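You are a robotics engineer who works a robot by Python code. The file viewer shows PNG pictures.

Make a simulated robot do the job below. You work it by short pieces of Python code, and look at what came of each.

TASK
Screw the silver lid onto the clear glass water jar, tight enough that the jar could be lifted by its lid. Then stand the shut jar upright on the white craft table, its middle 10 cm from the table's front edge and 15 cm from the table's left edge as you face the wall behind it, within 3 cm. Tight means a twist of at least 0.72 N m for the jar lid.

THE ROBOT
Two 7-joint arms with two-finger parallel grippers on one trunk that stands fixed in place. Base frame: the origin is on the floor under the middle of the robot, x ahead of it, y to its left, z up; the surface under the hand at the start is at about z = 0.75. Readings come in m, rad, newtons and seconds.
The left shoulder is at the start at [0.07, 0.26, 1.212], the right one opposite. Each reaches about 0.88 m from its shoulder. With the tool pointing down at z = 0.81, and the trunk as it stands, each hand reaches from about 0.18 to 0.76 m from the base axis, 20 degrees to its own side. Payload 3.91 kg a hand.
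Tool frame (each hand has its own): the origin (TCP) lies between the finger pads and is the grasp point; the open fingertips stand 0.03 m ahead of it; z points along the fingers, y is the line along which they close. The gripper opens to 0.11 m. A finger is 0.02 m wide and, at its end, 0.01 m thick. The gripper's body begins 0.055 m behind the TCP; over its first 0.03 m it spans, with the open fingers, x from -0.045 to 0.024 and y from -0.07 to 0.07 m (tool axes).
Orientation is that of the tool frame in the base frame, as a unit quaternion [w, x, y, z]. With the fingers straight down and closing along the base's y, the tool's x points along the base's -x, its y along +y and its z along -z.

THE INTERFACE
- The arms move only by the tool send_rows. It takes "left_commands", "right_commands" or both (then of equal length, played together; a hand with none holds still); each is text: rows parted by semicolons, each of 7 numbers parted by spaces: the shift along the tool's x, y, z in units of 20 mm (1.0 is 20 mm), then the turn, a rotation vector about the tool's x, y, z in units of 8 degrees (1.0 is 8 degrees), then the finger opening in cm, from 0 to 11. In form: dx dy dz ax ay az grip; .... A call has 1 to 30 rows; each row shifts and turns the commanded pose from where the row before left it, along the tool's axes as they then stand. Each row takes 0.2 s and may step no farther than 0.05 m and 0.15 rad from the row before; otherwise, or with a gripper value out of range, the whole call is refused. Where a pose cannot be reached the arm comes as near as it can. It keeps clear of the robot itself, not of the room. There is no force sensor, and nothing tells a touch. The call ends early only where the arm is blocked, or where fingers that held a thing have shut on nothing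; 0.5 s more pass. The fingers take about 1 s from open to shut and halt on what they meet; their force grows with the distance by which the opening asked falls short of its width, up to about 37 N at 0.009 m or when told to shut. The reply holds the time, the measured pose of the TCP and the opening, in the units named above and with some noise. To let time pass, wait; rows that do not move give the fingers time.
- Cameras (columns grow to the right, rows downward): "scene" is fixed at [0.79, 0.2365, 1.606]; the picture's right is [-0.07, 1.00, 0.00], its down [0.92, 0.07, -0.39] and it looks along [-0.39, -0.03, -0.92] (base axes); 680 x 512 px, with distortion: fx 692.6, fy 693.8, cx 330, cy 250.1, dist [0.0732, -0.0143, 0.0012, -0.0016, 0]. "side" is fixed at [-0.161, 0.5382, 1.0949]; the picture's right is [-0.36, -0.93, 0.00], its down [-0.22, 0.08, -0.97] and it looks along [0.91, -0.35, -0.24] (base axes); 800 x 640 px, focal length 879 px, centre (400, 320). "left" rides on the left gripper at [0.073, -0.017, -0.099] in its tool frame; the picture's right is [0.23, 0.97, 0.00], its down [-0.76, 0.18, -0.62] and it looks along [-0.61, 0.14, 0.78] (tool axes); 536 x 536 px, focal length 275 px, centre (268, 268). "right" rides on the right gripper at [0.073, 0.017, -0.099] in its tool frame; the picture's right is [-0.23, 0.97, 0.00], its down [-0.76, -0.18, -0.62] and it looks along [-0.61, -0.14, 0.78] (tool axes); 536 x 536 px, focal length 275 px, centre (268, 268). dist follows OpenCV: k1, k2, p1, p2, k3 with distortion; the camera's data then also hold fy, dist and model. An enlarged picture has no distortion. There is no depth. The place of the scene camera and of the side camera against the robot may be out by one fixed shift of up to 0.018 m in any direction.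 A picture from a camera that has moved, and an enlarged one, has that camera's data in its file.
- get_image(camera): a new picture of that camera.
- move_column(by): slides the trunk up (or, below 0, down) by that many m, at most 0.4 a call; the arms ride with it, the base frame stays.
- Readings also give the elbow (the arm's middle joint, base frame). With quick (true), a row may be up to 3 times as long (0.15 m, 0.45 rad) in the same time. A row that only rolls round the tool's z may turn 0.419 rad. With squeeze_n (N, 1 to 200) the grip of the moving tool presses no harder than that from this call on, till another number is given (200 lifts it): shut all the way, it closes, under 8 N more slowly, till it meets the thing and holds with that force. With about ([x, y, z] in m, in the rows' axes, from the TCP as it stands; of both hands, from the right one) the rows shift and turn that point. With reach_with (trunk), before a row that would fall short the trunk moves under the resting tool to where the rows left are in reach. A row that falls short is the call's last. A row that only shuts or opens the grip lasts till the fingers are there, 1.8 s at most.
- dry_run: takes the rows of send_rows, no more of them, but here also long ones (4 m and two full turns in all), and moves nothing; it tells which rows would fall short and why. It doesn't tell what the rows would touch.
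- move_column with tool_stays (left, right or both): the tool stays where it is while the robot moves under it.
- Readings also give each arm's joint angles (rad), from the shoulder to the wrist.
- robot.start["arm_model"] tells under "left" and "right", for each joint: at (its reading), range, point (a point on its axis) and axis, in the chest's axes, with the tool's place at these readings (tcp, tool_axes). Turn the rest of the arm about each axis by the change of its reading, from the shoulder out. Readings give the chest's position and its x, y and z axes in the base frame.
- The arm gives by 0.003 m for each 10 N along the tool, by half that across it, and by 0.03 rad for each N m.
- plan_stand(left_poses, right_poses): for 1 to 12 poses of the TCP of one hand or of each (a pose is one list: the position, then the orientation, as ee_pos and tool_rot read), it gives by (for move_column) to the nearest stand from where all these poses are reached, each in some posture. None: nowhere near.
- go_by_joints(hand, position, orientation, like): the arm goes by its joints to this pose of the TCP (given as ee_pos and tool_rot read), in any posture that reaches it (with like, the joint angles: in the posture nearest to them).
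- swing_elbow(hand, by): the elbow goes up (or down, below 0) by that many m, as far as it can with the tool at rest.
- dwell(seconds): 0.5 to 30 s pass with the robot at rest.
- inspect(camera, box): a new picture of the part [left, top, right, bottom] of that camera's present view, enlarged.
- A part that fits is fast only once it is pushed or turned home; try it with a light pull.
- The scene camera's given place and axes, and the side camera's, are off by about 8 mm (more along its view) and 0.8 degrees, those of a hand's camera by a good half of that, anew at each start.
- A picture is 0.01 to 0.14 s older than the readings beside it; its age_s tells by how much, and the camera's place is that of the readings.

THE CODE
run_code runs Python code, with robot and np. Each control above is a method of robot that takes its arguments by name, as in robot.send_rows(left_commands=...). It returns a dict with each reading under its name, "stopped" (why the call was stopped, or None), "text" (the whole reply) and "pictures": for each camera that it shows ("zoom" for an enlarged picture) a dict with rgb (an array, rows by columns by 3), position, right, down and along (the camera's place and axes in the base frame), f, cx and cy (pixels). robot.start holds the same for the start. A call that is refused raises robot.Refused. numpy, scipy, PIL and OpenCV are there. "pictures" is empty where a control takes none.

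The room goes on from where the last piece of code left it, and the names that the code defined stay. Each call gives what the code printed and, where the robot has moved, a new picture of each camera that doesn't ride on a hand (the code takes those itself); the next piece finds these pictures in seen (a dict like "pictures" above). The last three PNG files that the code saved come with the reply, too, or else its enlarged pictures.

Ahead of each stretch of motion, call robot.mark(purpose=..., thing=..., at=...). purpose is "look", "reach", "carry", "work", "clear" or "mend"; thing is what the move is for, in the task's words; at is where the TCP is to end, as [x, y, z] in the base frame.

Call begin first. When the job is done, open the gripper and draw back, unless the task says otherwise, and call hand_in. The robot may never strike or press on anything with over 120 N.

Request:
begin()

```text
The code runs in /workdir/runs/start0.
t: 0.0
left_ee_pos: [0.3378, 0.4456, 1.0634]
left_tool_rot: [0.001, 0.001, 1.0, 0.0]
left_opening: 0.1103
left_joint angles: [2.046, -0.183, 1.618, 2.361, 1.257, 0.353, 2.487]
left_elbow: [0.4061, 0.2245, 1.3833]
right_ee_pos: [0.527, 0.024, 1.11]
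right_tool_rot: [0.0, -0.001, 1.0, 0.001]
right_opening: 0.1099
right_joint angles: [2.304, -0.183, -2.258, 1.454, -0.798, 0.803, -3.009]
right_elbow: [0.3543, -0.1705, 1.4421]
trunk travel left (down, up): [-0.722, 0.218]
chest position: [-0.0001, 0.0007, 1.2112]
chest axes: [[1.0, 0.0, -0.0002], [0.0, 1.0, -0.0001], [0.0002, 0.0001, 1.0]]
at 0 s; pictures: scene, side
```

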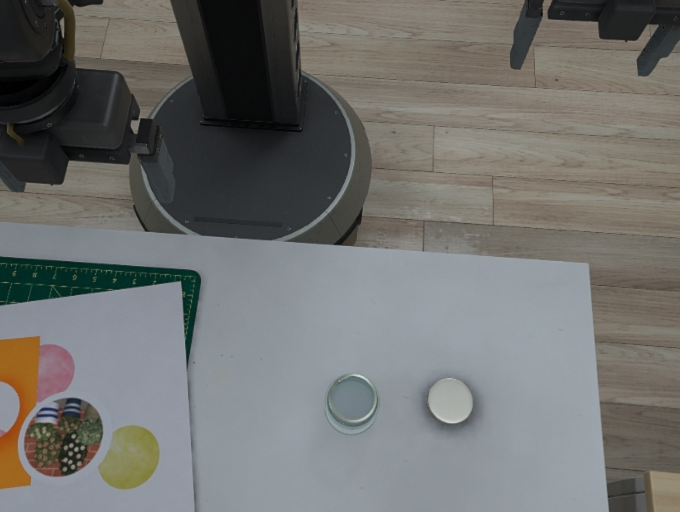

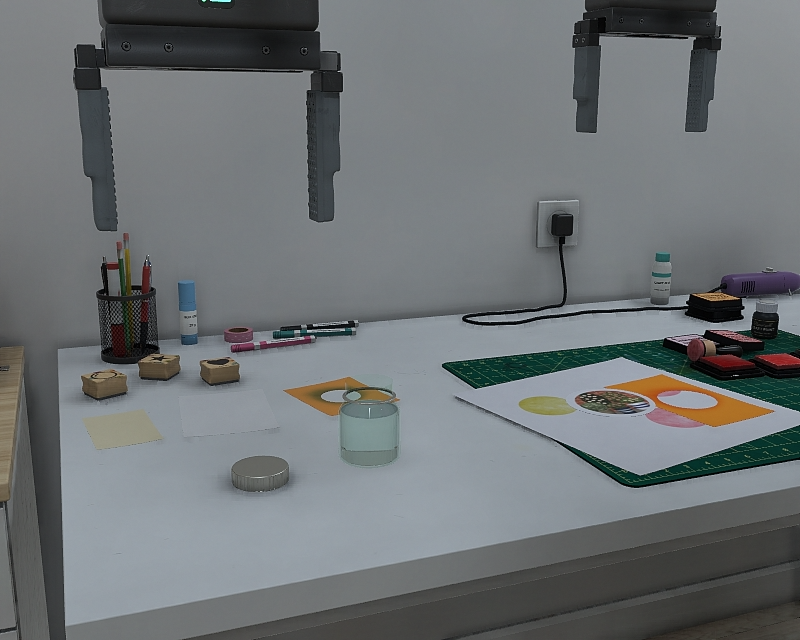

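```python
import json
from PIL import Image
print(robot.start.keys())
print(robot.start['text'])
print(robot.start['arm_model'])
for k,v in robot.start['pictures'].items():
    print(k,{a:b for a,b in v.items() if a!='rgb'})
a=robot.inspect(camera='scene',box=[300,340,500,470])
b=robot.inspect(camera='side',box=[210,350,430,520])
for r in (a,b):
    print(r['text']); print({a:b for a,b in r['pictures']['zoom'].items() if a!='rgb'}, r['pictures']['zoom']['rgb'].shape)
Z0a=a['pictures']['zoom'];Z0b=b['pictures']['zoom']
```

```text
dict_keys(['stopped', 'text', 't', 'left_ee_pos', 'left_tool_rot', 'left_opening', 'left_joint angles', 'left_elbow', 'right_ee_pos', 'right_tool_rot', 'right_opening', 'right_joint angles', 'right_elbow', 'trunk travel left (down, up)', 'chest position', 'chest axes', 'pictures', 'arm_model'])
t: 0.0
left_ee_pos: [0.3378, 0.4456, 1.0634]
left_tool_rot: [0.001, 0.001, 1.0, 0.0]
left_opening: 0.1103
left_joint angles: [2.046, -0.183, 1.618, 2.361, 1.257, 0.353, 2.487]
left_elbow: [0.4061, 0.2245, 1.3833]
right_ee_pos: [0.527, 0.024, 1.11]
right_tool_rot: [0.0, -0.001, 1.0, 0.001]
right_opening: 0.1099
right_joint angles: [2.304, -0.183, -2.258, 1.454, -0.798, 0.803, -3.009]
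right_elbow: [0.3543, -0.1705, 1.4421]
trunk travel left (down, up): [-0.722, 0.218]
chest position: [-0.0001, 0.0007, 1.2112]
chest axes: [[1.0, 0.0, -0.0002], [0.0, 1.0, -0.0001], [0.0002, 0.0001, 1.0]]
{'left': {'at': [2.04518, -0.18239, 1.61705, 2.36073, 1.25699, 0.35273, 2.48744], 'range': [[-1.15192, 2.96706], [-0.40143, 2.56563], [-2.56563, 2.56563], [0.03491, 2.51327], [-1.46608, 1.46608], [-2.00713, 2.00713], [-3.00197, 3.00197]], 'point': [[0.0698, 0.1876, 0.0001], [0.0698, 0.26, 0.0001], [0.1691, 0.2394, 0.0511], [0.4064, 0.2218, 0.1715], [0.3151, 0.4298, 0.1149], [0.3364, 0.4461, 0.0422], [0.3365, 0.4461, -0.0128]], 'axis': [[0.0, -1.0, -0.0001], [-0.457, -0.0001, 0.8895], [-0.8747, 0.1815, -0.4494], [-0.4491, 0.0454, 0.8924], [-0.7452, -0.5701, -0.346], [-0.6075, 0.7943, -0.0002], [-0.0006, -0.0002, 1.0]], 'slides': [False, False, False, False, False, False, False], 'tcp': [0.3366, 0.4461, -0.1478], 'tool_axes': [[-1.0, 0.0012, -0.0006], [0.0012, 1.0, 0.0002], [0.0006, 0.0002, -1.0]]}, 'right': {'at': [2.30314, -0.18343, -2.25828, 1.45351, -0.79762, 0.8025, -3.00842], 'range': [[-1.15192, 2.96706], [-0.40143, 2.56563], [-2.56563, 2.56563], [0.03491, 2.51327], [-1.46608, 1.46608], [-2.00713, 2.00713], [-3.00197, 3.00197]], 'point': [[0.0698, -0.188, 0.0001], [0.0698, -0.2603, 0.0], [0.1528, -0.2396, 0.0747], [0.3563, -0.1678, 0.2313], [0.4712, 0.0152, 0.141], [0.5264, 0.0226, 0.0871], [0.5265, 0.0226, 0.0321]], 'axis': [[0.0, -1.0, -0.0001], [0.6687, 0.0001, -0.7435], [0.7311, 0.1823, 0.6575], [-0.6029, 0.6238, 0.4973], [0.6886, 0.0921, 0.7192], [-0.1327, 0.9912, 0.0001], [0.0002, 0.0002, -1.0]], 'slides': [False, False, False, False, False, False, False], 'tcp': [0.5265, 0.0226, -0.1029], 'tool_axes': [[-1.0, 0.0, -0.0002], [0.0, 1.0, 0.0002], [0.0002, 0.0002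, -1.0]]}}
scene {'position': array([0.79  , 0.2365, 1.606 ]), 'right': array([-0.0716,  0.9974,  0.    ]), 'down': array([ 0.9183,  0.066 , -0.3904]), 'along': array([-0.3894, -0.028 , -0.9207]), 'f': 692.6, 'cx': 330.0, 'cy': 250.1, 'fy': 693.8, 'dist': array([ 0.0732, -0.0143,  0.0012, -0.0016,  0.    ]), 'model': 'radial', 'age_s': 0.1}
right {'position': array([0.4526, 0.0405, 1.2062]), 'right': array([ 2.259e-01,  9.741e-01, -1.000e-04]), 'down': array([ 0.7623, -0.1767,  0.6227]), 'along': array([ 0.6066, -0.1408, -0.7824]), 'f': 275.2, 'cx': 268.0, 'cy': 268.0, 'age_s': 0.111}
left {'position': array([0.263 , 0.4285, 1.1639]), 'right': array([-2.254e-01,  9.742e-01, -7.000e-04]), 'down': array([0.7623, 0.1769, 0.6227]), 'along': array([ 0.6068,  0.1398, -0.7825]), 'f': 275.2, 'cx': 268.0, 'cy': 268.0, 'age_s': 0.115}
side {'position': array([-0.161 ,  0.5382,  1.0949]), 'right': array([-0.3587, -0.9335,  0.    ]), 'down': array([-0.2199,  0.0845, -0.9719]), 'along': array([ 0.9072, -0.3486, -0.2356]), 'f': 879.2, 'cx': 400.0, 'cy': 320.0, 'age_s': 0.119}
3.41 times; it has an f, cx and cy of its own
{'position': array([0.79  , 0.2365, 1.606 ]), 'right': array([-0.0716,  0.9974,  0.    ]), 'down': array([ 0.9183,  0.066 , -0.3904]), 'along': array([-0.3894, -0.028 , -0.9207]), 'f': 2364.7, 'cx': 102.0, 'cy': -267.4, 'age_s': 0.1} (513, 680, 3)
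3.64 times; it has an f, cx and cy of its own
{'position': array([-0.161 ,  0.5382,  1.0949]), 'right': array([-0.3587, -0.9335,  0.    ]), 'down': array([-0.2199,  0.0845, -0.9719]), 'along': array([ 0.9072, -0.3486, -0.2356]), 'f': 3197.1, 'cx': 690.9, 'cy': -98.2, 'age_s': 0.119} (640, 800, 3)
at 0 s; pictures: 002_zoom.png, 003_zoom.png
```

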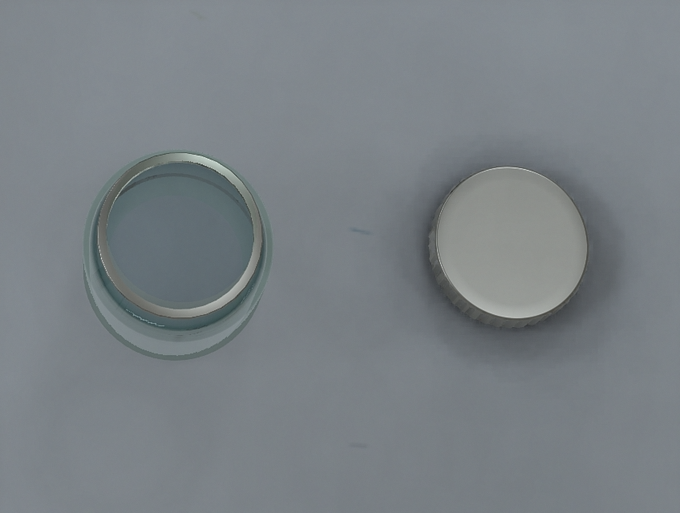

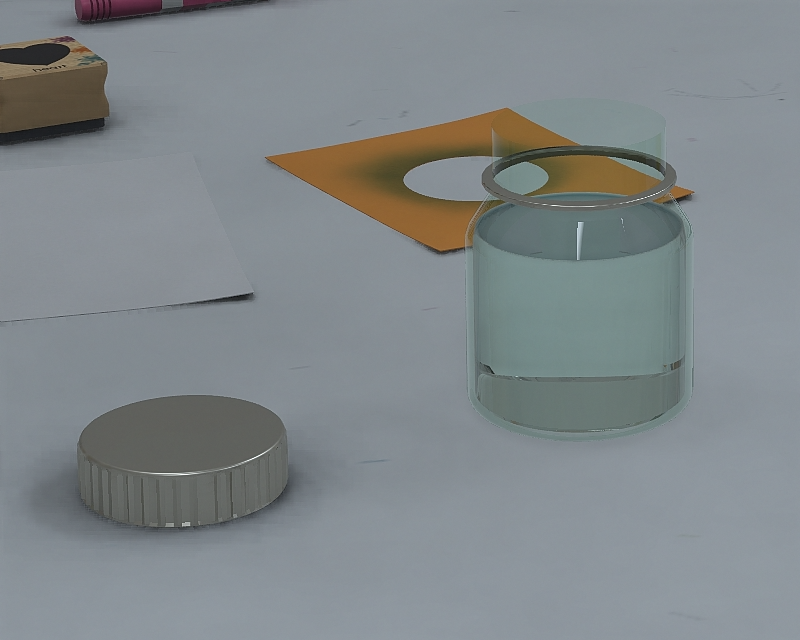

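```python
L0=robot.get_image(camera='left')['pictures']['left']
R0=robot.get_image(camera='right')['pictures']['right']
Image.fromarray(L0['rgb']).resize((1072,1072),Image.LANCZOS).save('L0.png')
Image.fromarray(R0['rgb']).resize((1072,1072),Image.LANCZOS).save('R0.png')
print({a:b for a,b in L0.items() if a!='rgb'})
print({a:b for a,b in R0.items() if a!='rgb'})
```

```text
{'position': array([0.263 , 0.4285, 1.1639]), 'right': array([-2.254e-01,  9.742e-01, -7.000e-04]), 'down': array([0.7623, 0.1769, 0.6227]), 'along': array([ 0.6068,  0.1398, -0.7825]), 'f': 275.2, 'cx': 268.0, 'cy': 268.0, 'age_s': 0.115}
{'position': array([0.4526, 0.0405, 1.2062]), 'right': array([ 2.259e-01,  9.741e-01, -1.000e-04]), 'down': array([ 0.7623, -0.1767,  0.6227]), 'along': array([ 0.6066, -0.1408, -0.7824]), 'f': 275.2, 'cx': 268.0, 'cy': 268.0, 'age_s': 0.111}
at 0 s; pictures: L0.png, R0.png
```

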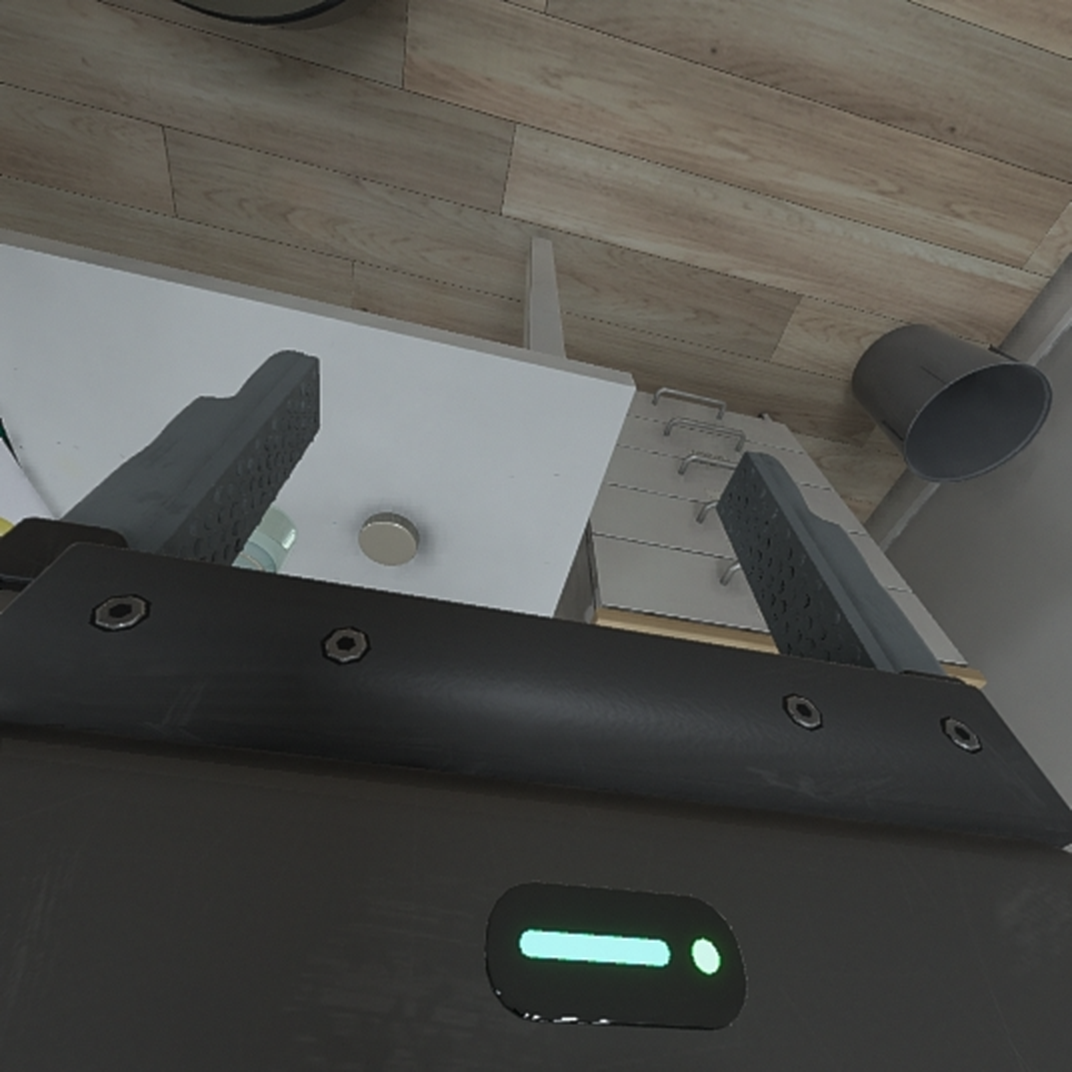

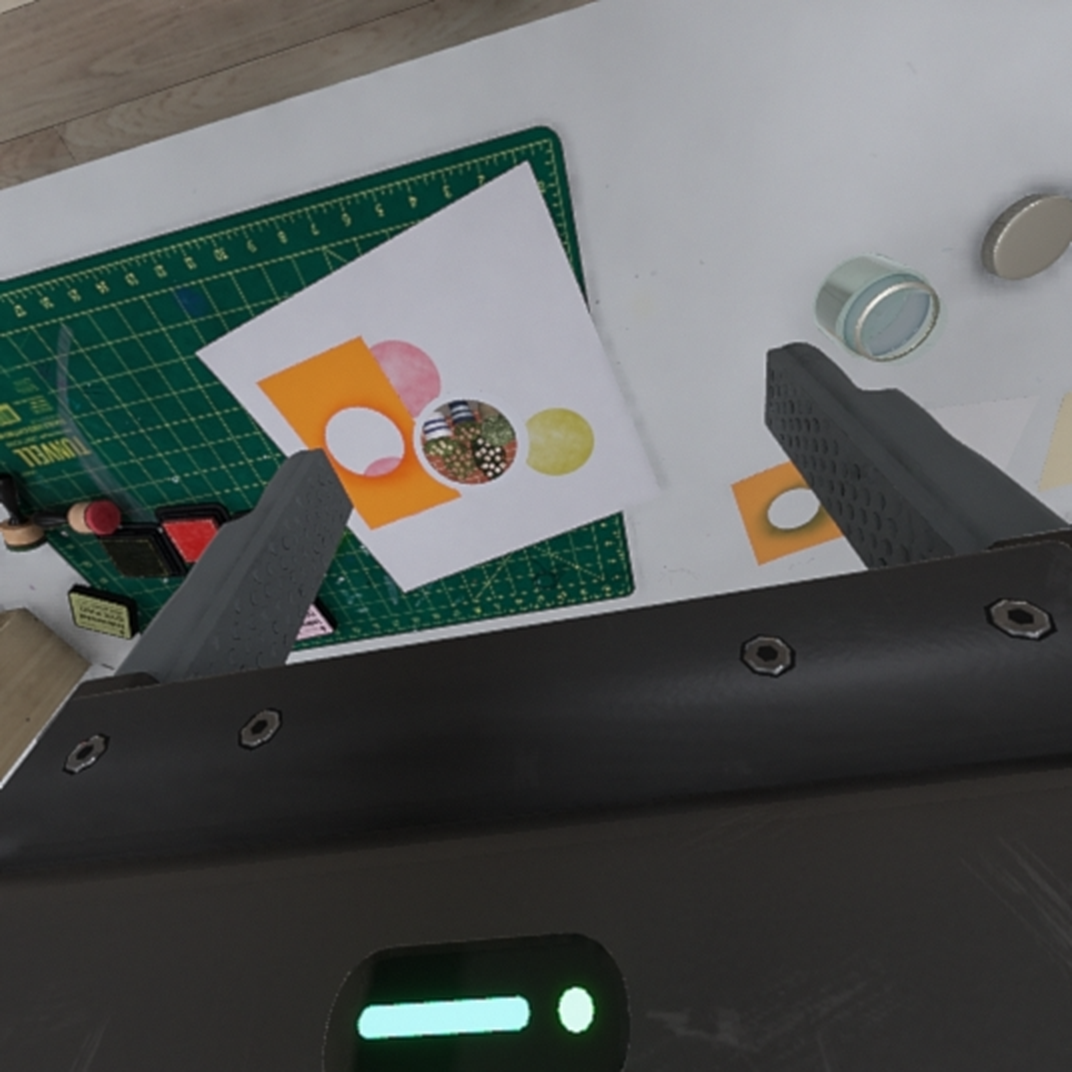

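```python
import cv2
from scipy.spatial.transform import Rotation as Rot
from scipy.optimize import least_squares
def ray(c,u,v):
    if 'dist' in c:
        K=np.array([[c['f'],0,c['cx']],[0,c['fy'],c['cy']],[0,0,1]])
        x,y=cv2.undistortPoints(np.array([[[u,v]]],float),K,np.array(c['dist'])).ravel()
    else:
        x=(u-c['cx'])/c['f'];y=(v-c['cy'])/c['f']
    d=x*c['right']+y*c['down']+c['along']
    return c['position'],d/np.linalg.norm(d)
def onz(c,u,v,z):
    p,d=ray(c,u,v);return p+d*(z-p[2])/d[2]
def proj(c,P):
    P=np.atleast_2d(P)-c['position']
    X=np.stack([P@c['right'],P@c['down'],P@c['along']],1)
    if 'dist' in c:
        K=np.array([[c['f'],0,c['cx']],[0,c['fy'],c['cy']],[0,0,1]])
        return cv2.projectPoints(X,np.zeros(3),np.zeros(3),K,np.array(c['dist']))[0].reshape(-1,2)
    return np.stack([c['cx']+c['f']*X[:,0]/X[:,2],c['cy']+c['f']*X[:,1]/X[:,2]],1)
def tri(obs):
    A=np.zeros((3,3));b=np.zeros(3)
    rs=[ray(*o) for o in obs]
    for p,d in rs:
        M=np.eye(3)-np.outer(d,d);A+=M;b+=M@p
    X=np.linalg.solve(A,b)
    return X,[np.linalg.norm(np.cross(X-p,d)) for p,d in rs]
def zoom(cam,box,name=None):
    z=robot.inspect(camera=cam,box=[int(b) for b in box])['pictures']['zoom']
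    if name: Image.fromarray(z['rgb']).save(name)
    return z
S0=robot.start['pictures']['scene'];D0=robot.start['pictures']['side']
ZL0=zoom('left',[110,220,220,330],'a.png')
ZR0=zoom('right',[396,70,536,210],'b.png')
ZD0=zoom('side',[320,360,420,480],'c.png')
print(tri([(Z0a,512,242),(Z0b,183,434),(L0,194,271),(R0,517,119)]))
print(tri([(Z0a,512,242),(Z0b,183,434)]))
print(tri([(L0,194,271),(R0,517,119)]))
print(tri([(Z0a,180,235),(Z0b,580,176),(R0,448,159)]))
```

```text
(array([0.61548095, 0.37315405, 0.76005273]), [np.float64(0.003725973668983294), np.float64(0.009065655081394395), np.float64(0.0072739835747106275), np.float64(0.004138911804421808)])
(array([0.61932792, 0.37596991, 0.75946439]), [np.float64(0.0054855845656182674), np.float64(0.005485584565618234)])
(array([0.60806307, 0.36727718, 0.76831773]), [np.float64(0.0003225508015867228), np.float64(0.0003225508015867625)])
(array([0.63220399, 0.25859046, 0.81063514]), [np.float64(0.007340217912410456), np.float64(0.007538691471758648), np.float64(0.005261231827800732)])
at 0 s; pictures: a.png, b.png, c.png
```

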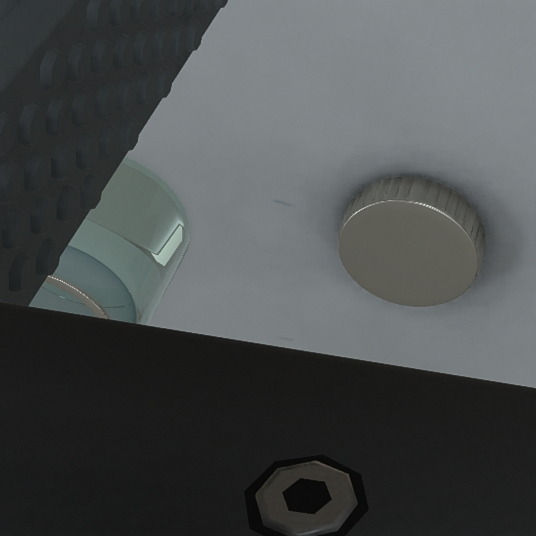

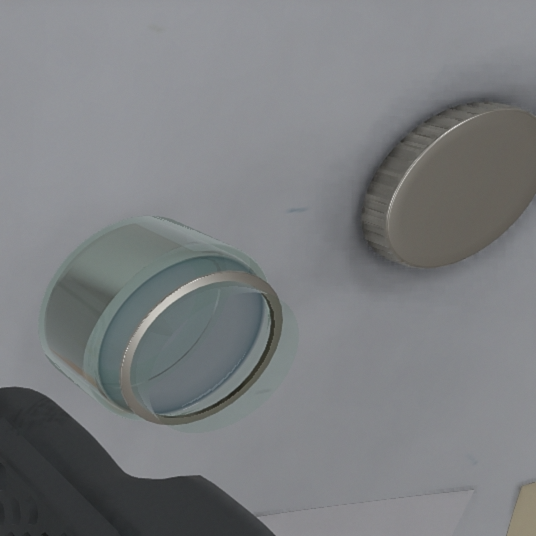

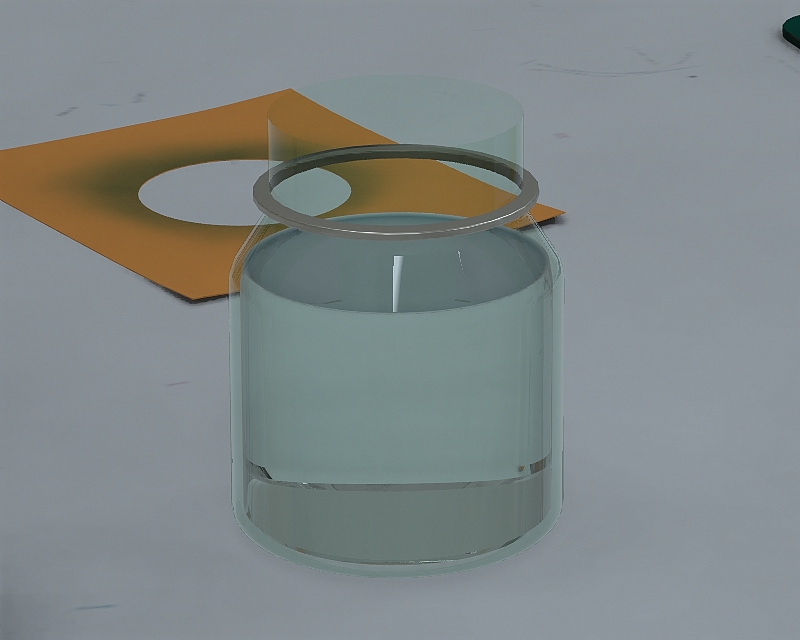

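```python
def montage(zs,name,cols=3,size=400,marks=None):
    ims=[]
    for i,z in enumerate(zs):
        im=z['rgb'].copy();h,w=im.shape[:2]
        im=im[h//2-size//2:h//2+size//2,w//2-size//2:w//2+size//2].copy()
        for t in range(0,size,50):
            cv2.line(im,(t,0),(t,6),(255,0,0),1);cv2.line(im,(0,t),(6,t),(255,0,0),1)
        ims.append(im)
    while len(ims)%cols: ims.append(np.zeros_like(ims[0]))
    Image.fromarray(np.vstack([np.hstack(ims[i:i+cols]) for i in range(0,len(ims),cols)])).save(name)
SZ={'scene':(680,512),'side':(800,640),'left':(536,536),'right':(536,536)}
def zc(cam,u,v,k=6):
    W,H=SZ[cam];w,h=W/k,H/k
    l=min(max(u-w/2,0),W-w);t=min(max(v-h/2,0),H-h)
    return zoom(cam,[l,t,l+w,t+h])
lm={}
lm['paper1']=[zc('scene',181,282),zc('side',640,475),zc('right',264,80)]
lm['orange1']=[zc('scene',57,337),zc('side',716,428),zc('right',180,168)]
lm['corner']=[zc('scene',589,263),zc('side',66,627),zc('left',318,194)]
montage(lm['paper1']+lm['orange1'],'a.png')
montage([lm['corner'][0],lm['corner'][2]],'b.png',cols=2)
Image.fromarray(lm['corner'][1]['rgb']).save('c.png')
```

```text
at 0 s; pictures: a.png, b.png, c.png
```

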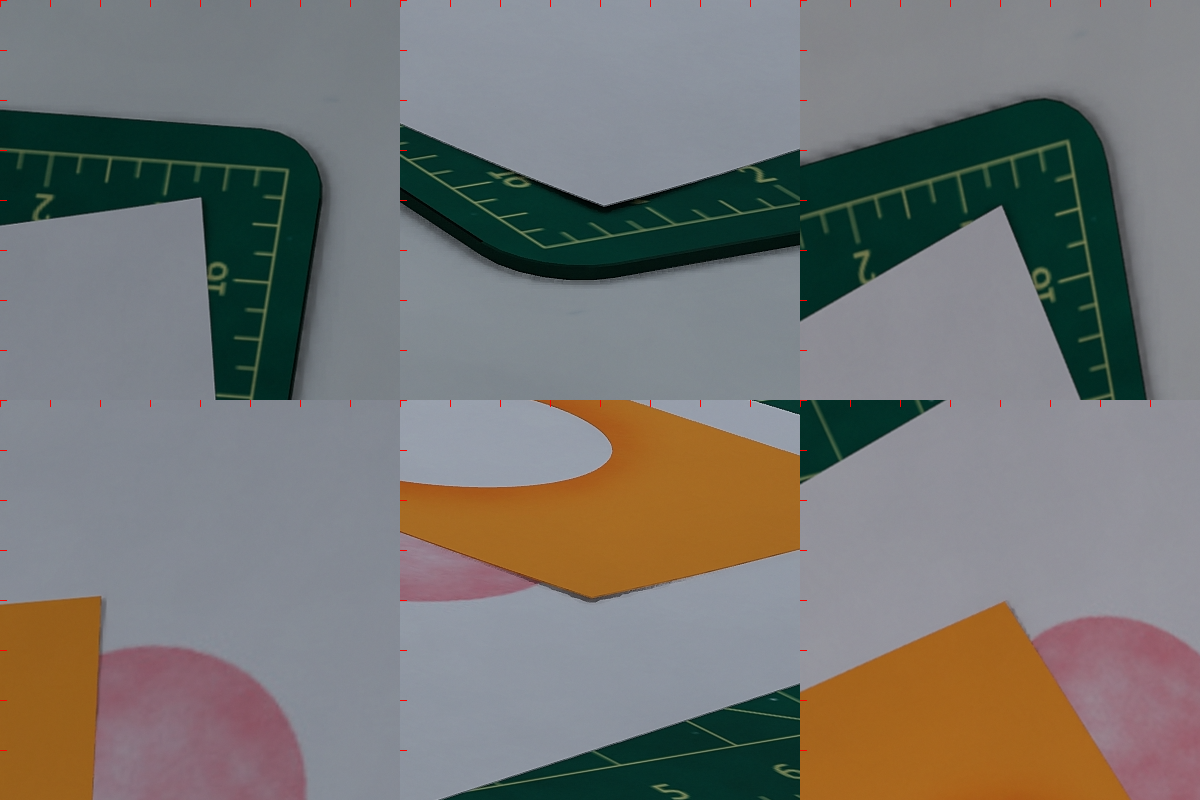

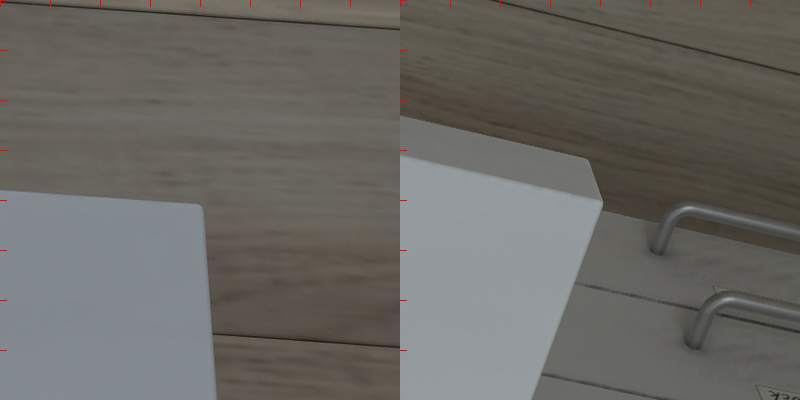

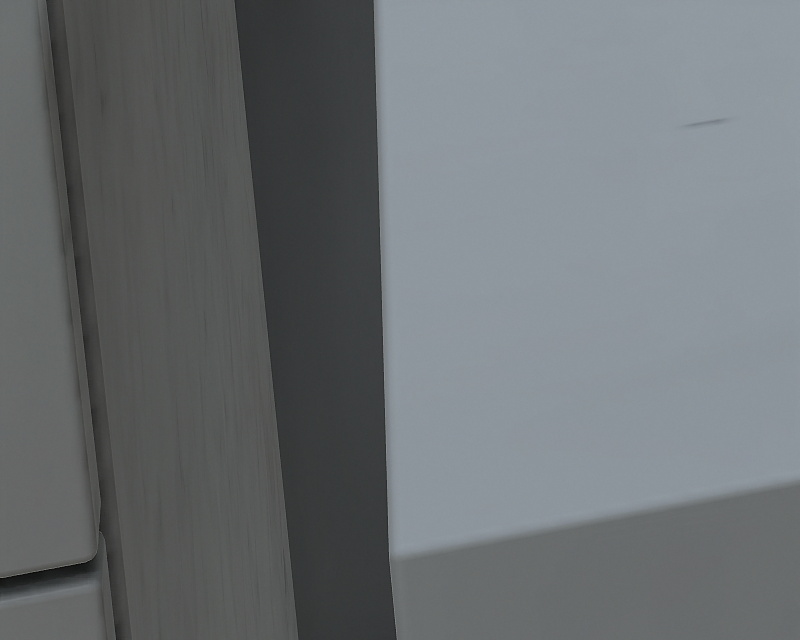

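```python
lm['tips_side']=[zc('side',106,222),zc('side',321,212),zc('side',586,125),zc('side',696,125)]
lm['tips_scene']=[zc('scene',517,60),zc('scene',645,65),zc('scene',165,190),zc('scene',15,185)]
montage(lm['tips_side'],'a.png',cols=2)
Image.fromarray(np.vstack([np.hstack([z['rgb'][:510,:680] for z in lm['tips_scene'][:2]]),np.hstack([z['rgb'][:510,:680] for z in lm['tips_scene'][2:]])])).save('b.png')
lm['tips_hand']=[zc('left',150,195),zc('left',375,245),zc('right',160,245),zc('right',395,190)]
montage(lm['tips_hand'],'c.png',cols=2,size=500)
for k,v in lm.items(): print(k,[z['rgb'].shape for z in v])
```

```text
paper1 [(513, 680, 3), (640, 800, 3), (536, 536, 3)]
orange1 [(513, 680, 3), (640, 800, 3), (536, 536, 3)]
corner [(513, 680, 3), (640, 800, 3), (536, 536, 3)]
tips_side [(640, 800, 3), (640, 800, 3), (640, 800, 3), (640, 800, 3)]
tips_scene [(513, 680, 3), (513, 680, 3), (513, 680, 3), (513, 680, 3)]
tips_hand [(536, 536, 3), (536, 536, 3), (536, 536, 3), (536, 536, 3)]
at 0 s; pictures: a.png, b.png, c.png
```

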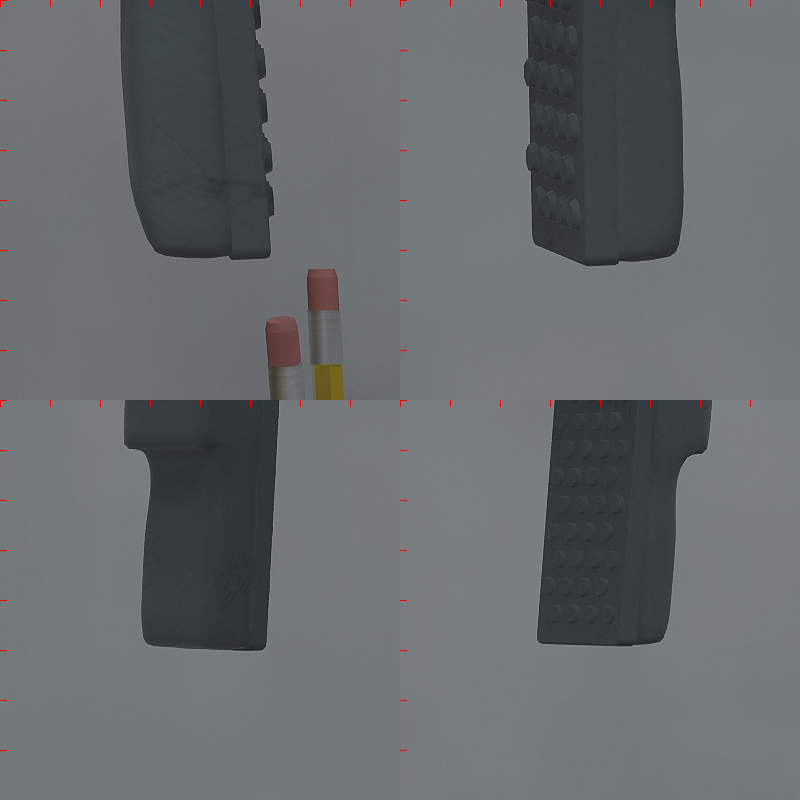

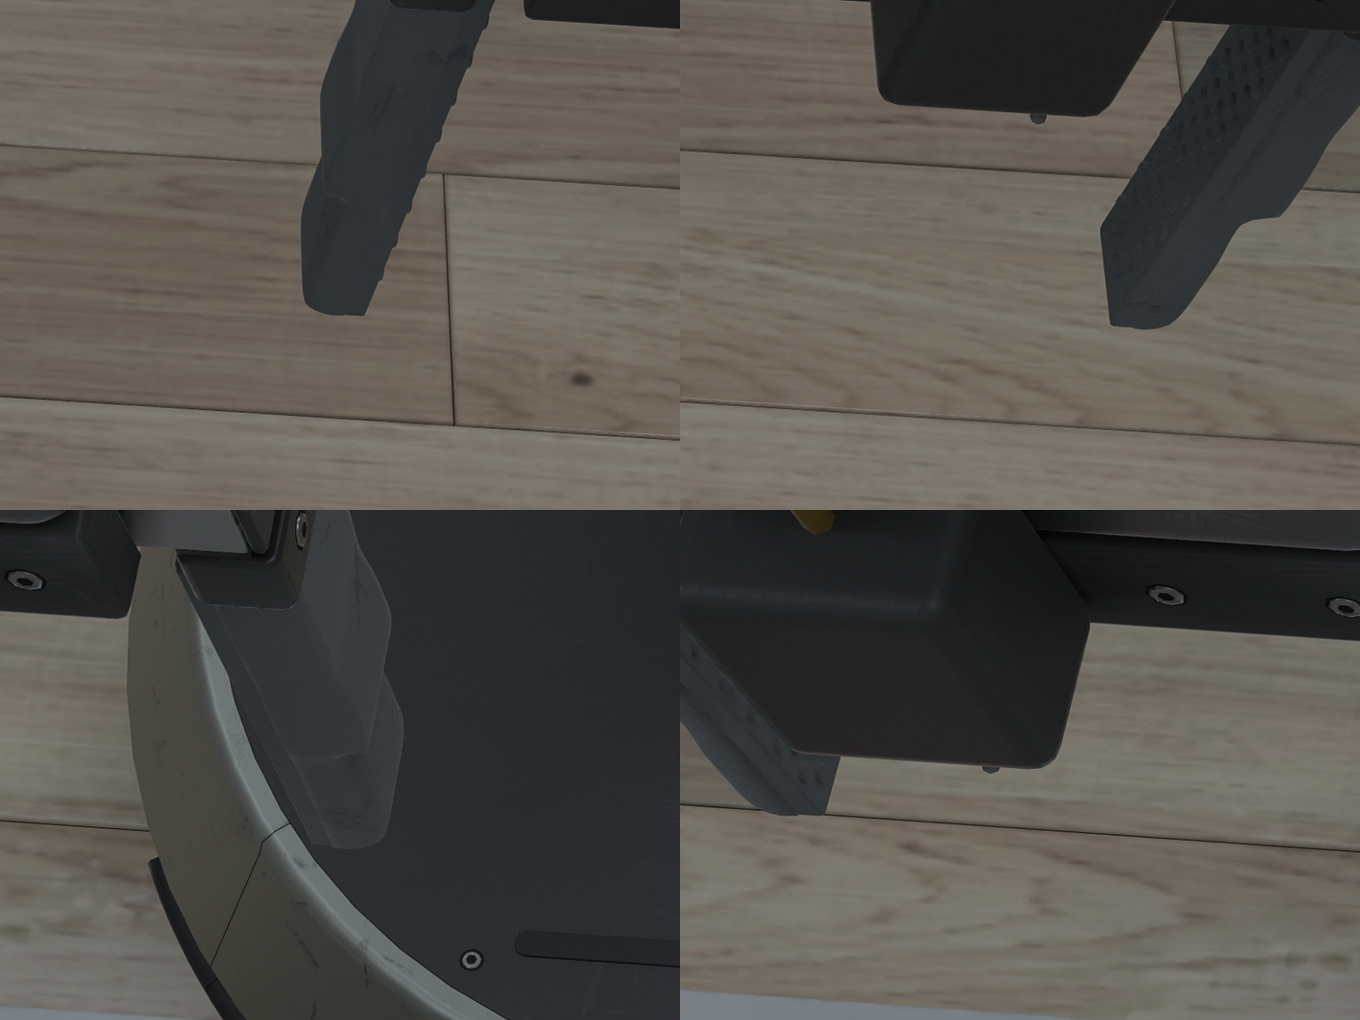

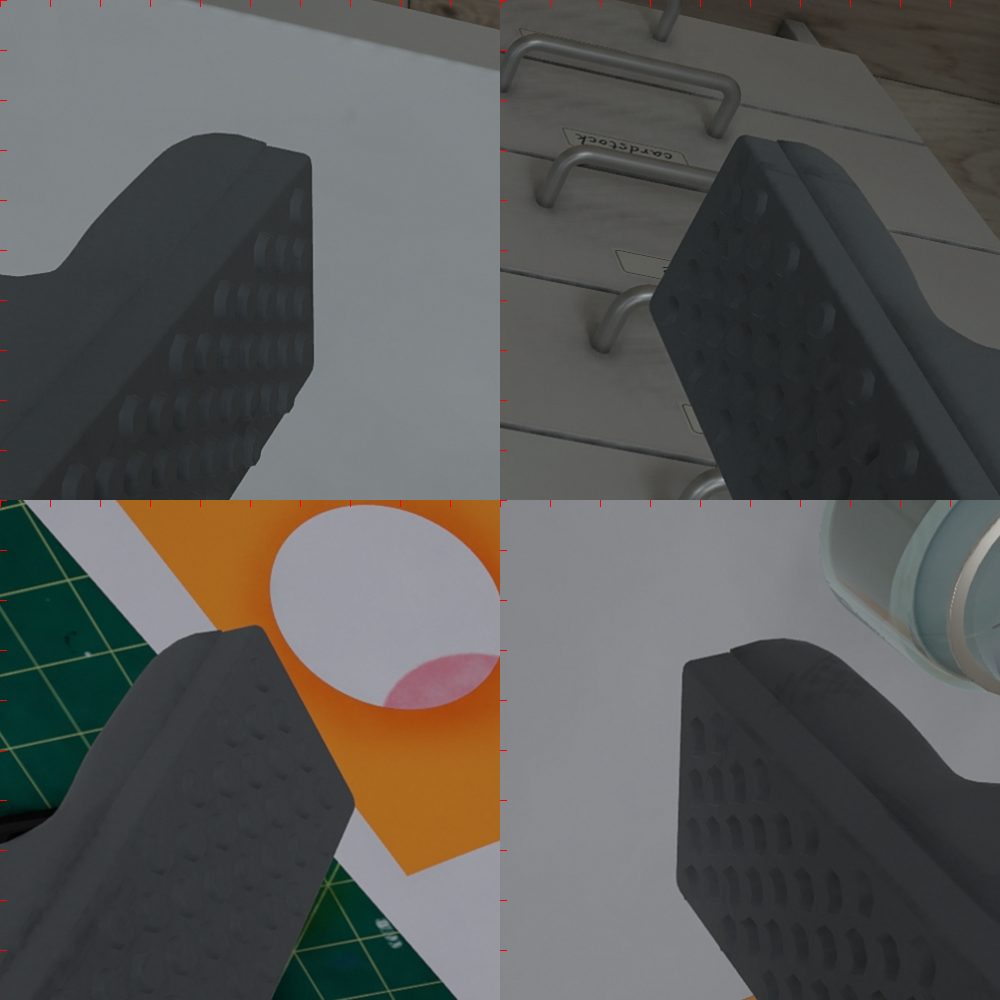

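```python
def q2R(q): return Rot.from_quat([q[1],q[2],q[3],q[0]]).as_matrix()
def R2q(R):
    q=Rot.from_matrix(R).as_quat();return [q[3],q[0],q[1],q[2]]
st=robot.start
AM=st['arm_model']
def fk(hand,q,chest,axes=np.eye(3),full=False):
    m=AM[hand];R=np.eye(3);t=np.zeros(3);pts=[]
    for i in range(7):
        a=np.array(m['axis'][i]);a/=np.linalg.norm(a);p=np.array(m['point'][i])
        pts.append(R@p+t)
        Ri=Rot.from_rotvec(a*(q[i]-m['at'][i])).as_matrix()
        t=t+R@(p-Ri@p);R=R@Ri
    A=np.array(axes).T
    P=A@(R@np.array(m['tcp'])+t)+chest;Rt=A@R@np.array(m['tool_axes']).T
    if full: return P,Rt,np.array(pts)@A.T+chest
    return P,Rt
for h in('left','right'): print(fk(h,st[h+'_joint angles'],np.array(st['chest position']),st['chest axes'])[0],st[h+'_ee_pos'])
def pose(r,h): return np.array(r[h+'_ee_pos']),q2R(r[h+'_tool_rot']),r[h+'_opening']
PL,PR=pose(st,'left'),pose(st,'right')
# obs: (camname, picture, u, v, key, sigma_px)
OBS=[]
def add(cam,z,u,v,key,s=1.5): OBS.append((cam,z,u,v,key,s))
def mo(z,u,v,size=400):
    h,w=z['rgb'].shape[:2];return (z,u+w//2-size//2,v+h//2-size//2)
cams=['scene','side','right']
for c,z,uv in zip(cams,lm['paper1'],[(201,197),(206,206),(202,205)]): add(c,*mo(z,*uv),'paper1')
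for c,z,uv in zip(cams,lm['paper1'],[(288,170),(145,247),(268,141)]): add(c,*mo(z,*uv),'grid1')
for c,z,uv in zip(cams,lm['paper1'],[(330,100),(176,312),(280,33)]): add(c,*mo(z,*uv),'T_mark2',3)
for c,z,uv in zip(cams,lm['orange1'],[(101,196),(192,198),(205,201)]): add(c,*mo(z,*uv),'orange1')
add('scene',*mo(lm['corner'][0],203,205),'T_corner',2);add('left',*mo(lm['corner'][2],203,203),'T_corner',2);add('side',lm['corner'][1],391,558,'T_corner',3)
for c,z,uv in [('scene',Z0a,(362,231)),('side',Z0b,(373,461)),('left',ZL0,(283,203)),('right',ZR0,(297,210))]: add(c,z,*uv,'T_blue',2)
for c,z,uv in [('scene',Z0a,(512,242)),('side',Z0b,(183,434)),('left',ZL0,(409,253))]: add(c,z,*uv,'lid')
for c,z,uv in [('scene',Z0a,(180,235)),('side',ZD0,(396,190)),('right',ZR0,(202,348))]: add(c,z,*uv,'ring',2)
TIPS=[]
def addtip(cam,z,u,v,P,sx,sy,s): TIPS.append((cam,z,u,v,P,sx,sy,s))
ts=lm['tips_side']
addtip('side',ts[0],471,378,PL,1,1,5);addtip('side',ts[1],386,386,PL,1,-1,5);addtip('side',ts[1],333,364,PL,-1,-1,5)
addtip('side',ts[2],466,370,PR,1,1,4);addtip('side',ts[3],418,366,PR,1,-1,4);addtip('side',ts[3],337,363,PR,-1,-1,4)
ts=lm['tips_scene']
addtip('scene',ts[0],365,316,PL,-1,-1,4);addtip('scene',ts[1],430,326,PL,-1,1,4);addtip('scene',ts[1],420,230,PL,1,1,4)
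addtip('scene',ts[2],315,335,PR,-1,1,5);addtip('scene',ts[3],145,305,PR,-1,-1,5)
ts=lm['tips_hand']
def campose_tool(z,hand):
    # tool pose implied by the nominal camera data of a picture
    C=np.stack([z['right'],z['down'],z['along']],1)
    R=C@CT[hand][1].T
    return z['position']-R@CT[hand][0],R
for h,z,P in(('left',L0,PL),('right',R0,PR)):
    print(h,P[1].T@(z['position']-P[0]),P[1].T@np.stack([z['right'],z['down'],z['along']],1))
for h in ('left','right'):
    for i in range(4):
        r=robot.get_image(camera=h);print(r['text'][:200],r['pictures'][h]['position'],list(r.keys()))
```

```text
[0.33664926 0.4463561  1.06333188] [0.3378, 0.4456, 1.0634]
[0.52626887 0.02312965 1.10859279] [0.527, 0.024, 1.11]
left [ 0.0745645  -0.01724936 -0.10064936] [[ 2.27348895e-01 -7.63188549e-01 -6.04952976e-01]
 [ 9.73747251e-01  1.78425489e-01  1.41011753e-01]
 [ 2.47251105e-04 -6.21174511e-01  7.83711753e-01]]
right [ 0.07436666  0.01684113 -0.09616666] [[-0.22784774 -0.76194632 -0.60631562]
 [ 0.9736441  -0.17697849 -0.14357743]
 [ 0.00204774 -0.62305368  0.78211562]]
taken [0.263  0.4285 1.1639] ['stopped', 'text', 'taken', 'pictures']
taken [0.263  0.4285 1.1639] ['stopped', 'text', 'taken', 'pictures']
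taken [0.263  0.4285 1.1639] ['stopped', 'text', 'taken', 'pictures']
taken [0.263  0.4285 1.1639] ['stopped', 'text', 'taken', 'pictures']
taken [0.4526 0.0405 1.2062] ['stopped', 'text', 'taken', 'pictures']
taken [0.4526 0.0405 1.2062] ['stopped', 'text', 'taken', 'pictures']
taken [0.4526 0.0405 1.2062] ['stopped', 'text', 'taken', 'pictures']
taken [0.4526 0.0405 1.2062] ['stopped', 'text', 'taken', 'pictures']
at 0 s; pictures: none, as the robot has not moved
```

```python
def orth(M):
    U,_,V=np.linalg.svd(M);return U@V
CT={'left':(np.array([0.073,-0.017,-0.099]),orth(np.array([[0.2265,-0.7623,-0.6065],[0.974,0.177,0.141],[0,-0.6226,0.7825]]))),
    'right':(np.array([0.073,0.017,-0.099]),orth(np.array([[-0.2265,-0.7623,-0.6065],[0.974,-0.177,-0.141],[0,-0.6226,0.7825]])))}
def bestpose(r,h,z=None):
    p1,R1,o=pose(r,h);p2,R2=fk(h,r[h+'_joint angles'],np.array(r['chest position']),r['chest axes'])
    ps=[p1,p2];Rs=[R1,R2]
    if z is not None:
        p3,R3=campose_tool(z,h);ps.append(p3);Rs.append(R3)
    return np.mean(ps,0),orth(np.mean(Rs,0)),o
POSES={'L0':bestpose(st,'left',L0),'R0':bestpose(st,'right',R0)}
OBS=[(c,z,u,v,k,s,{'left':'L0','right':'R0'}.get(c)) for (c,z,u,v,k,s) in OBS]
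TIPS=[(c,z,u,v,'L0' if P is PL else 'R0',sx,sy,s,None) for (c,z,u,v,P,sx,sy,s) in TIPS]
ts=lm['tips_hand']
for c,z,u,v,sx,sy in [('left',ts[0],311,155,1,-1),('left',ts[0],314,368,-1,-1),('left',ts[1],240,134,1,1),('left',ts[1],148,306,-1,1),
                      ('right',ts[2],260,124,1,-1),('right',ts[2],356,303,-1,-1),('right',ts[3],183,161,1,1),('right',ts[3],176,386,-1,1)]:
    k='L0' if c=='left' else 'R0'
    TIPS.append((c,z,u+18,v+18,k,sx,sy,3,k))
CN=['scene','side','left','right']
def fix(cam,z,C,P=None):
    d=C[cam];z=dict(z);dR=Rot.from_rotvec(d[3:]).as_matrix()
    if cam in('scene','side'):
        z['position']=z['position']+d[:3]
        for k in('right','down','along'): z[k]=dR@z[k]
    else:
        p,R=(P[0],P[1]) if P is not None else campose_tool(z,cam)
        z['position']=p+R@(CT[cam][0]+d[:3]);M=R@dR@CT[cam][1]
        z['right'],z['down'],z['along']=M.T
    return z
def BA(verbose=True):
    keys=sorted(set(o[4] for o in OBS));pk=list(POSES)
    X0=[tri([(o[1],o[2],o[3]) for o in OBS if o[4]==k])[0] for k in keys]
    x0=np.concatenate([np.zeros(24),np.ravel(X0),np.zeros(6*len(pk)),[0.01,0.0005,0.03,0.75]])
    def un(x):
        C={c:x[6*i:6*i+6] for i,c in enumerate(CN)};n=24
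        X={k:x[n+3*i:n+3*i+3] for i,k in enumerate(keys)};n+=3*len(keys)
        D={k:x[n+6*i:n+6*i+6] for i,k in enumerate(pk)}
        P={k:(POSES[k][0]+D[k][:3],Rot.from_rotvec(D[k][3:]).as_matrix()@POSES[k][1],POSES[k][2]) for k in pk}
        return C,X,D,P,x[-4:]
    def res(x):
        C,X,D,P,g=un(x);r=[]
        for c,z,u,v,k,s,pn in OBS: r+=list((proj(fix(c,z,C,P.get(pn)),X[k])[0]-[u,v])/s)
        for c,z,u,v,k,sx,sy,s,pn in TIPS:
            p,R,o=P[k];W=p+R@[sx*g[0],sy*(o/2+g[1]),g[2]]
            r+=list((proj(fix(c,z,C,P.get(pn)),W)[0]-[u,v])/s)
        for c in CN:
            fx=c in('scene','side');r+=list(C[c][:3]/(0.012 if fx else 0.003))+list(C[c][3:]/(0.012 if fx else 0.006))
        for k in pk: r+=list(D[k][:3]/0.0007)+list(D[k][3:]/0.0015)
        for k in keys:
            if k.startswith('T_'): r.append((X[k][2]-g[3])/0.0004)
        r+=[(g[0]-0.01)/0.001,(g[1]-0.0005)/0.0007,(g[2]-0.03)/0.001,(g[3]-0.75)/0.005]
        return np.array(r)
    s=least_squares(res,x0,x_scale=0.001)
    C,X,D,P,g=un(s.x)
    cov=np.linalg.inv(s.jac.T@s.jac);sd=np.sqrt(np.diag(cov))
    if verbose:
        print('cost',s.cost,len(s.fun)-len(s.x),'g',g,sd[-4:])
        for c in CN: print(c,C[c])
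        for i,k in enumerate(keys): print(k,X[k],sd[24+3*i:27+3*i])
        for k in pk: print(k,D[k])
        print(np.round(s.fun[:2*(len(OBS)+len(TIPS))],1))
    return C,X,P,g
np.set_printoptions(precision=4,suppress=True,linewidth=150)
C,X,PP,G=BA()
```

```text
cost 10.821463192286695 67 g [0.0097 0.0007 0.0298 0.7502] [0.0001 0.0002 0.0009 0.0015]
scene [-0.0102 -0.0018 -0.0124  0.0053 -0.0094  0.0033]
side [-0.0034 -0.0084  0.0026 -0.0037 -0.0028 -0.0023]
left [-0.0038  0.0002 -0.0017 -0.003  -0.     -0.0035]
right [-0.007  -0.003   0.0029 -0.0024 -0.0005  0.0013]
T_blue [0.6168 0.3185 0.7502] [0.0013 0.0009 0.0015]
T_corner [0.4249 0.5491 0.75  ] [0.0011 0.0011 0.0015]
T_mark2 [0.466  0.049  0.7502] [0.0012 0.001  0.0015]
grid1 [0.4835 0.0426 0.753 ] [0.0011 0.0009 0.0014]
lid [0.6189 0.3697 0.7649] [0.0012 0.0009 0.0016]
orange1 [ 0.5748 -0.1339  0.7539] [0.0014 0.0014 0.0016]
paper1 [0.4914 0.0255 0.7542] [0.0012 0.001  0.0015]
ring [0.6347 0.2532 0.8176] [0.0011 0.0008 0.0015]
L0 [-0.      0.0002  0.0001  0.0002  0.0002  0.0003]
R0 [ 0.0001 -0.0002 -0.0001  0.0002  0.0001 -0.0003]
[-0.1  0.1 -0.4 -0.1 -0.5 -0.3 -0.2  0.1 -0.  -0.   0.1 -0.1  0.5  0.   0.3  0.2 -0.1  0.3  0.   0.   0.1 -0.   0.1  0.   0.   0.1  0.4 -0.3  0.1
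 -0.4 -0.6  0.6  0.3  0.2  0.1 -0.3  0.7 -0.1 -0.1 -0.2 -0.2  0.3 -0.2  0.4  0.3 -0.7 -0.   0.2 -0.2  0.9 -0.6  0.3  0.4  0.   0.4 -0.1  0.2 -0.2
  0.1 -0.2 -0.1 -0.2 -0.5  0.2  0.4  0.3  0.2 -0.5 -0.1 -0.3  0.3  0.2  0.2  0.  -0.2  0.2 -0.1  0.1 -0.1 -0.1  0.2  0.   0.3  0.  -0.3  0.1 -0.
 -0.2]
at 0 s; pictures: none, as the robot has not moved
```

```python
def circ(c,r,z,n=90):
    t=np.linspace(0,2*np.pi,n);return np.stack([c[0]+r*np.cos(t),c[1]+r*np.sin(t),np.full(n,z)],1)
def overlay(z,curves,name=None,col=(255,0,0)):
    im=z['rgb'].copy()
    for cv in curves:
        for p in proj(z,cv):
            if abs(p).max()<5000: cv2.circle(im,(int(round(p[0])),int(round(p[1]))),1,col,-1)
    if name: Image.fromarray(im).save(name)
    return im
J=X['ring'][:2].copy();LID=X['lid'][:2].copy();TZ=G[3]
zd=fix('side',ZD0,C);zb=fix('side',Z0b,C);za=fix('scene',Z0a,C)
def axial(z,u,v,c):
    p,d=ray(z,u,v);t=((c-p[:2])@d[:2])/(d[:2]@d[:2]);Q=p+t*d;return np.linalg.norm(Q[:2]-c),Q[2]-TZ
for n,uv in dict(neckL=(267,115),neckR=(524,113),ringL=(252,191),ringR=(540,189),shL=(229,285),shR=(566,280),botL=(232,515),botR=(563,512)).items(): print(n,axial(zd,*uv,J))
for n,uv in dict(tL=(77,440),tR=(288,429),bL=(79,493),bR=(289,481)).items(): print(n,axial(zb,*uv,LID))
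overlay(zd,[circ(J,0.024,TZ+0.0825),circ(J,0.0317,TZ),circ(J,0.0317,TZ+0.05)],'a.png')
overlay(zb,[circ(LID,0.0275,TZ),circ(LID,0.0275,TZ+0.0147)],'b.png')
s0=fix('scene',S0,C)
for uv in [(0,223),(300,243),(589,263),(598,380),(608,511)]: print(uv,onz(s0,*uv,TZ))
d0=fix('side',D0,C)
for uv in [(57,349),(66,627),(799,485)]: print(uv,onz(d0,*uv,TZ))
a=zoom('side',[40,0,380,260]);b=zoom('scene',[0,0,260,220])
Image.fromarray(np.hstack([a['rgb'][:510],b['rgb'][:510]])).save('c.png')
```

```text
neckL (np.float64(0.024152490446152076), np.float64(0.08275757871566725))
neckR (np.float64(0.024218296182864304), np.float64(0.08272495347551934))
ringL (np.float64(0.027158564954494275), np.float64(0.06784530954103529))
ringR (np.float64(0.027254357800808256), np.float64(0.06772851377670153))
shL (np.float64(0.03174784731023166), np.float64(0.04929335417290215))
shR (np.float64(0.032221052359830554), np.float64(0.04965073548830745))
botL (np.float64(0.03182132264297587), np.float64(0.0027559676506124786))
botR (np.float64(0.031771242811298075), np.float64(0.0025909643008101835))
tL (np.float64(0.027407849585072294), np.float64(0.015367250633592011))
tR (np.float64(0.02757688832893091), np.float64(0.01474357651335334))
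bL (np.float64(0.027508156120622174), np.float64(0.00043285826360073276))
bR (np.float64(0.027447411219198373), np.float64(-5.865223185497204e-05))
(0, 223) [ 0.4272 -0.2222  0.7502]
(300, 243) [0.4254 0.1722 0.7502]
(589, 263) [0.4245 0.5493 0.7502]
(598, 380) [0.5768 0.5492 0.7502]
(608, 511) [0.7238 0.5479 0.7502]
(57, 349) [1.2007 0.5495 0.7502]
(66, 627) [0.4233 0.5487 0.7502]
(799, 485) [ 0.4262 -0.1086  0.7502]
at 0 s; pictures: a.png, b.png, c.png
```

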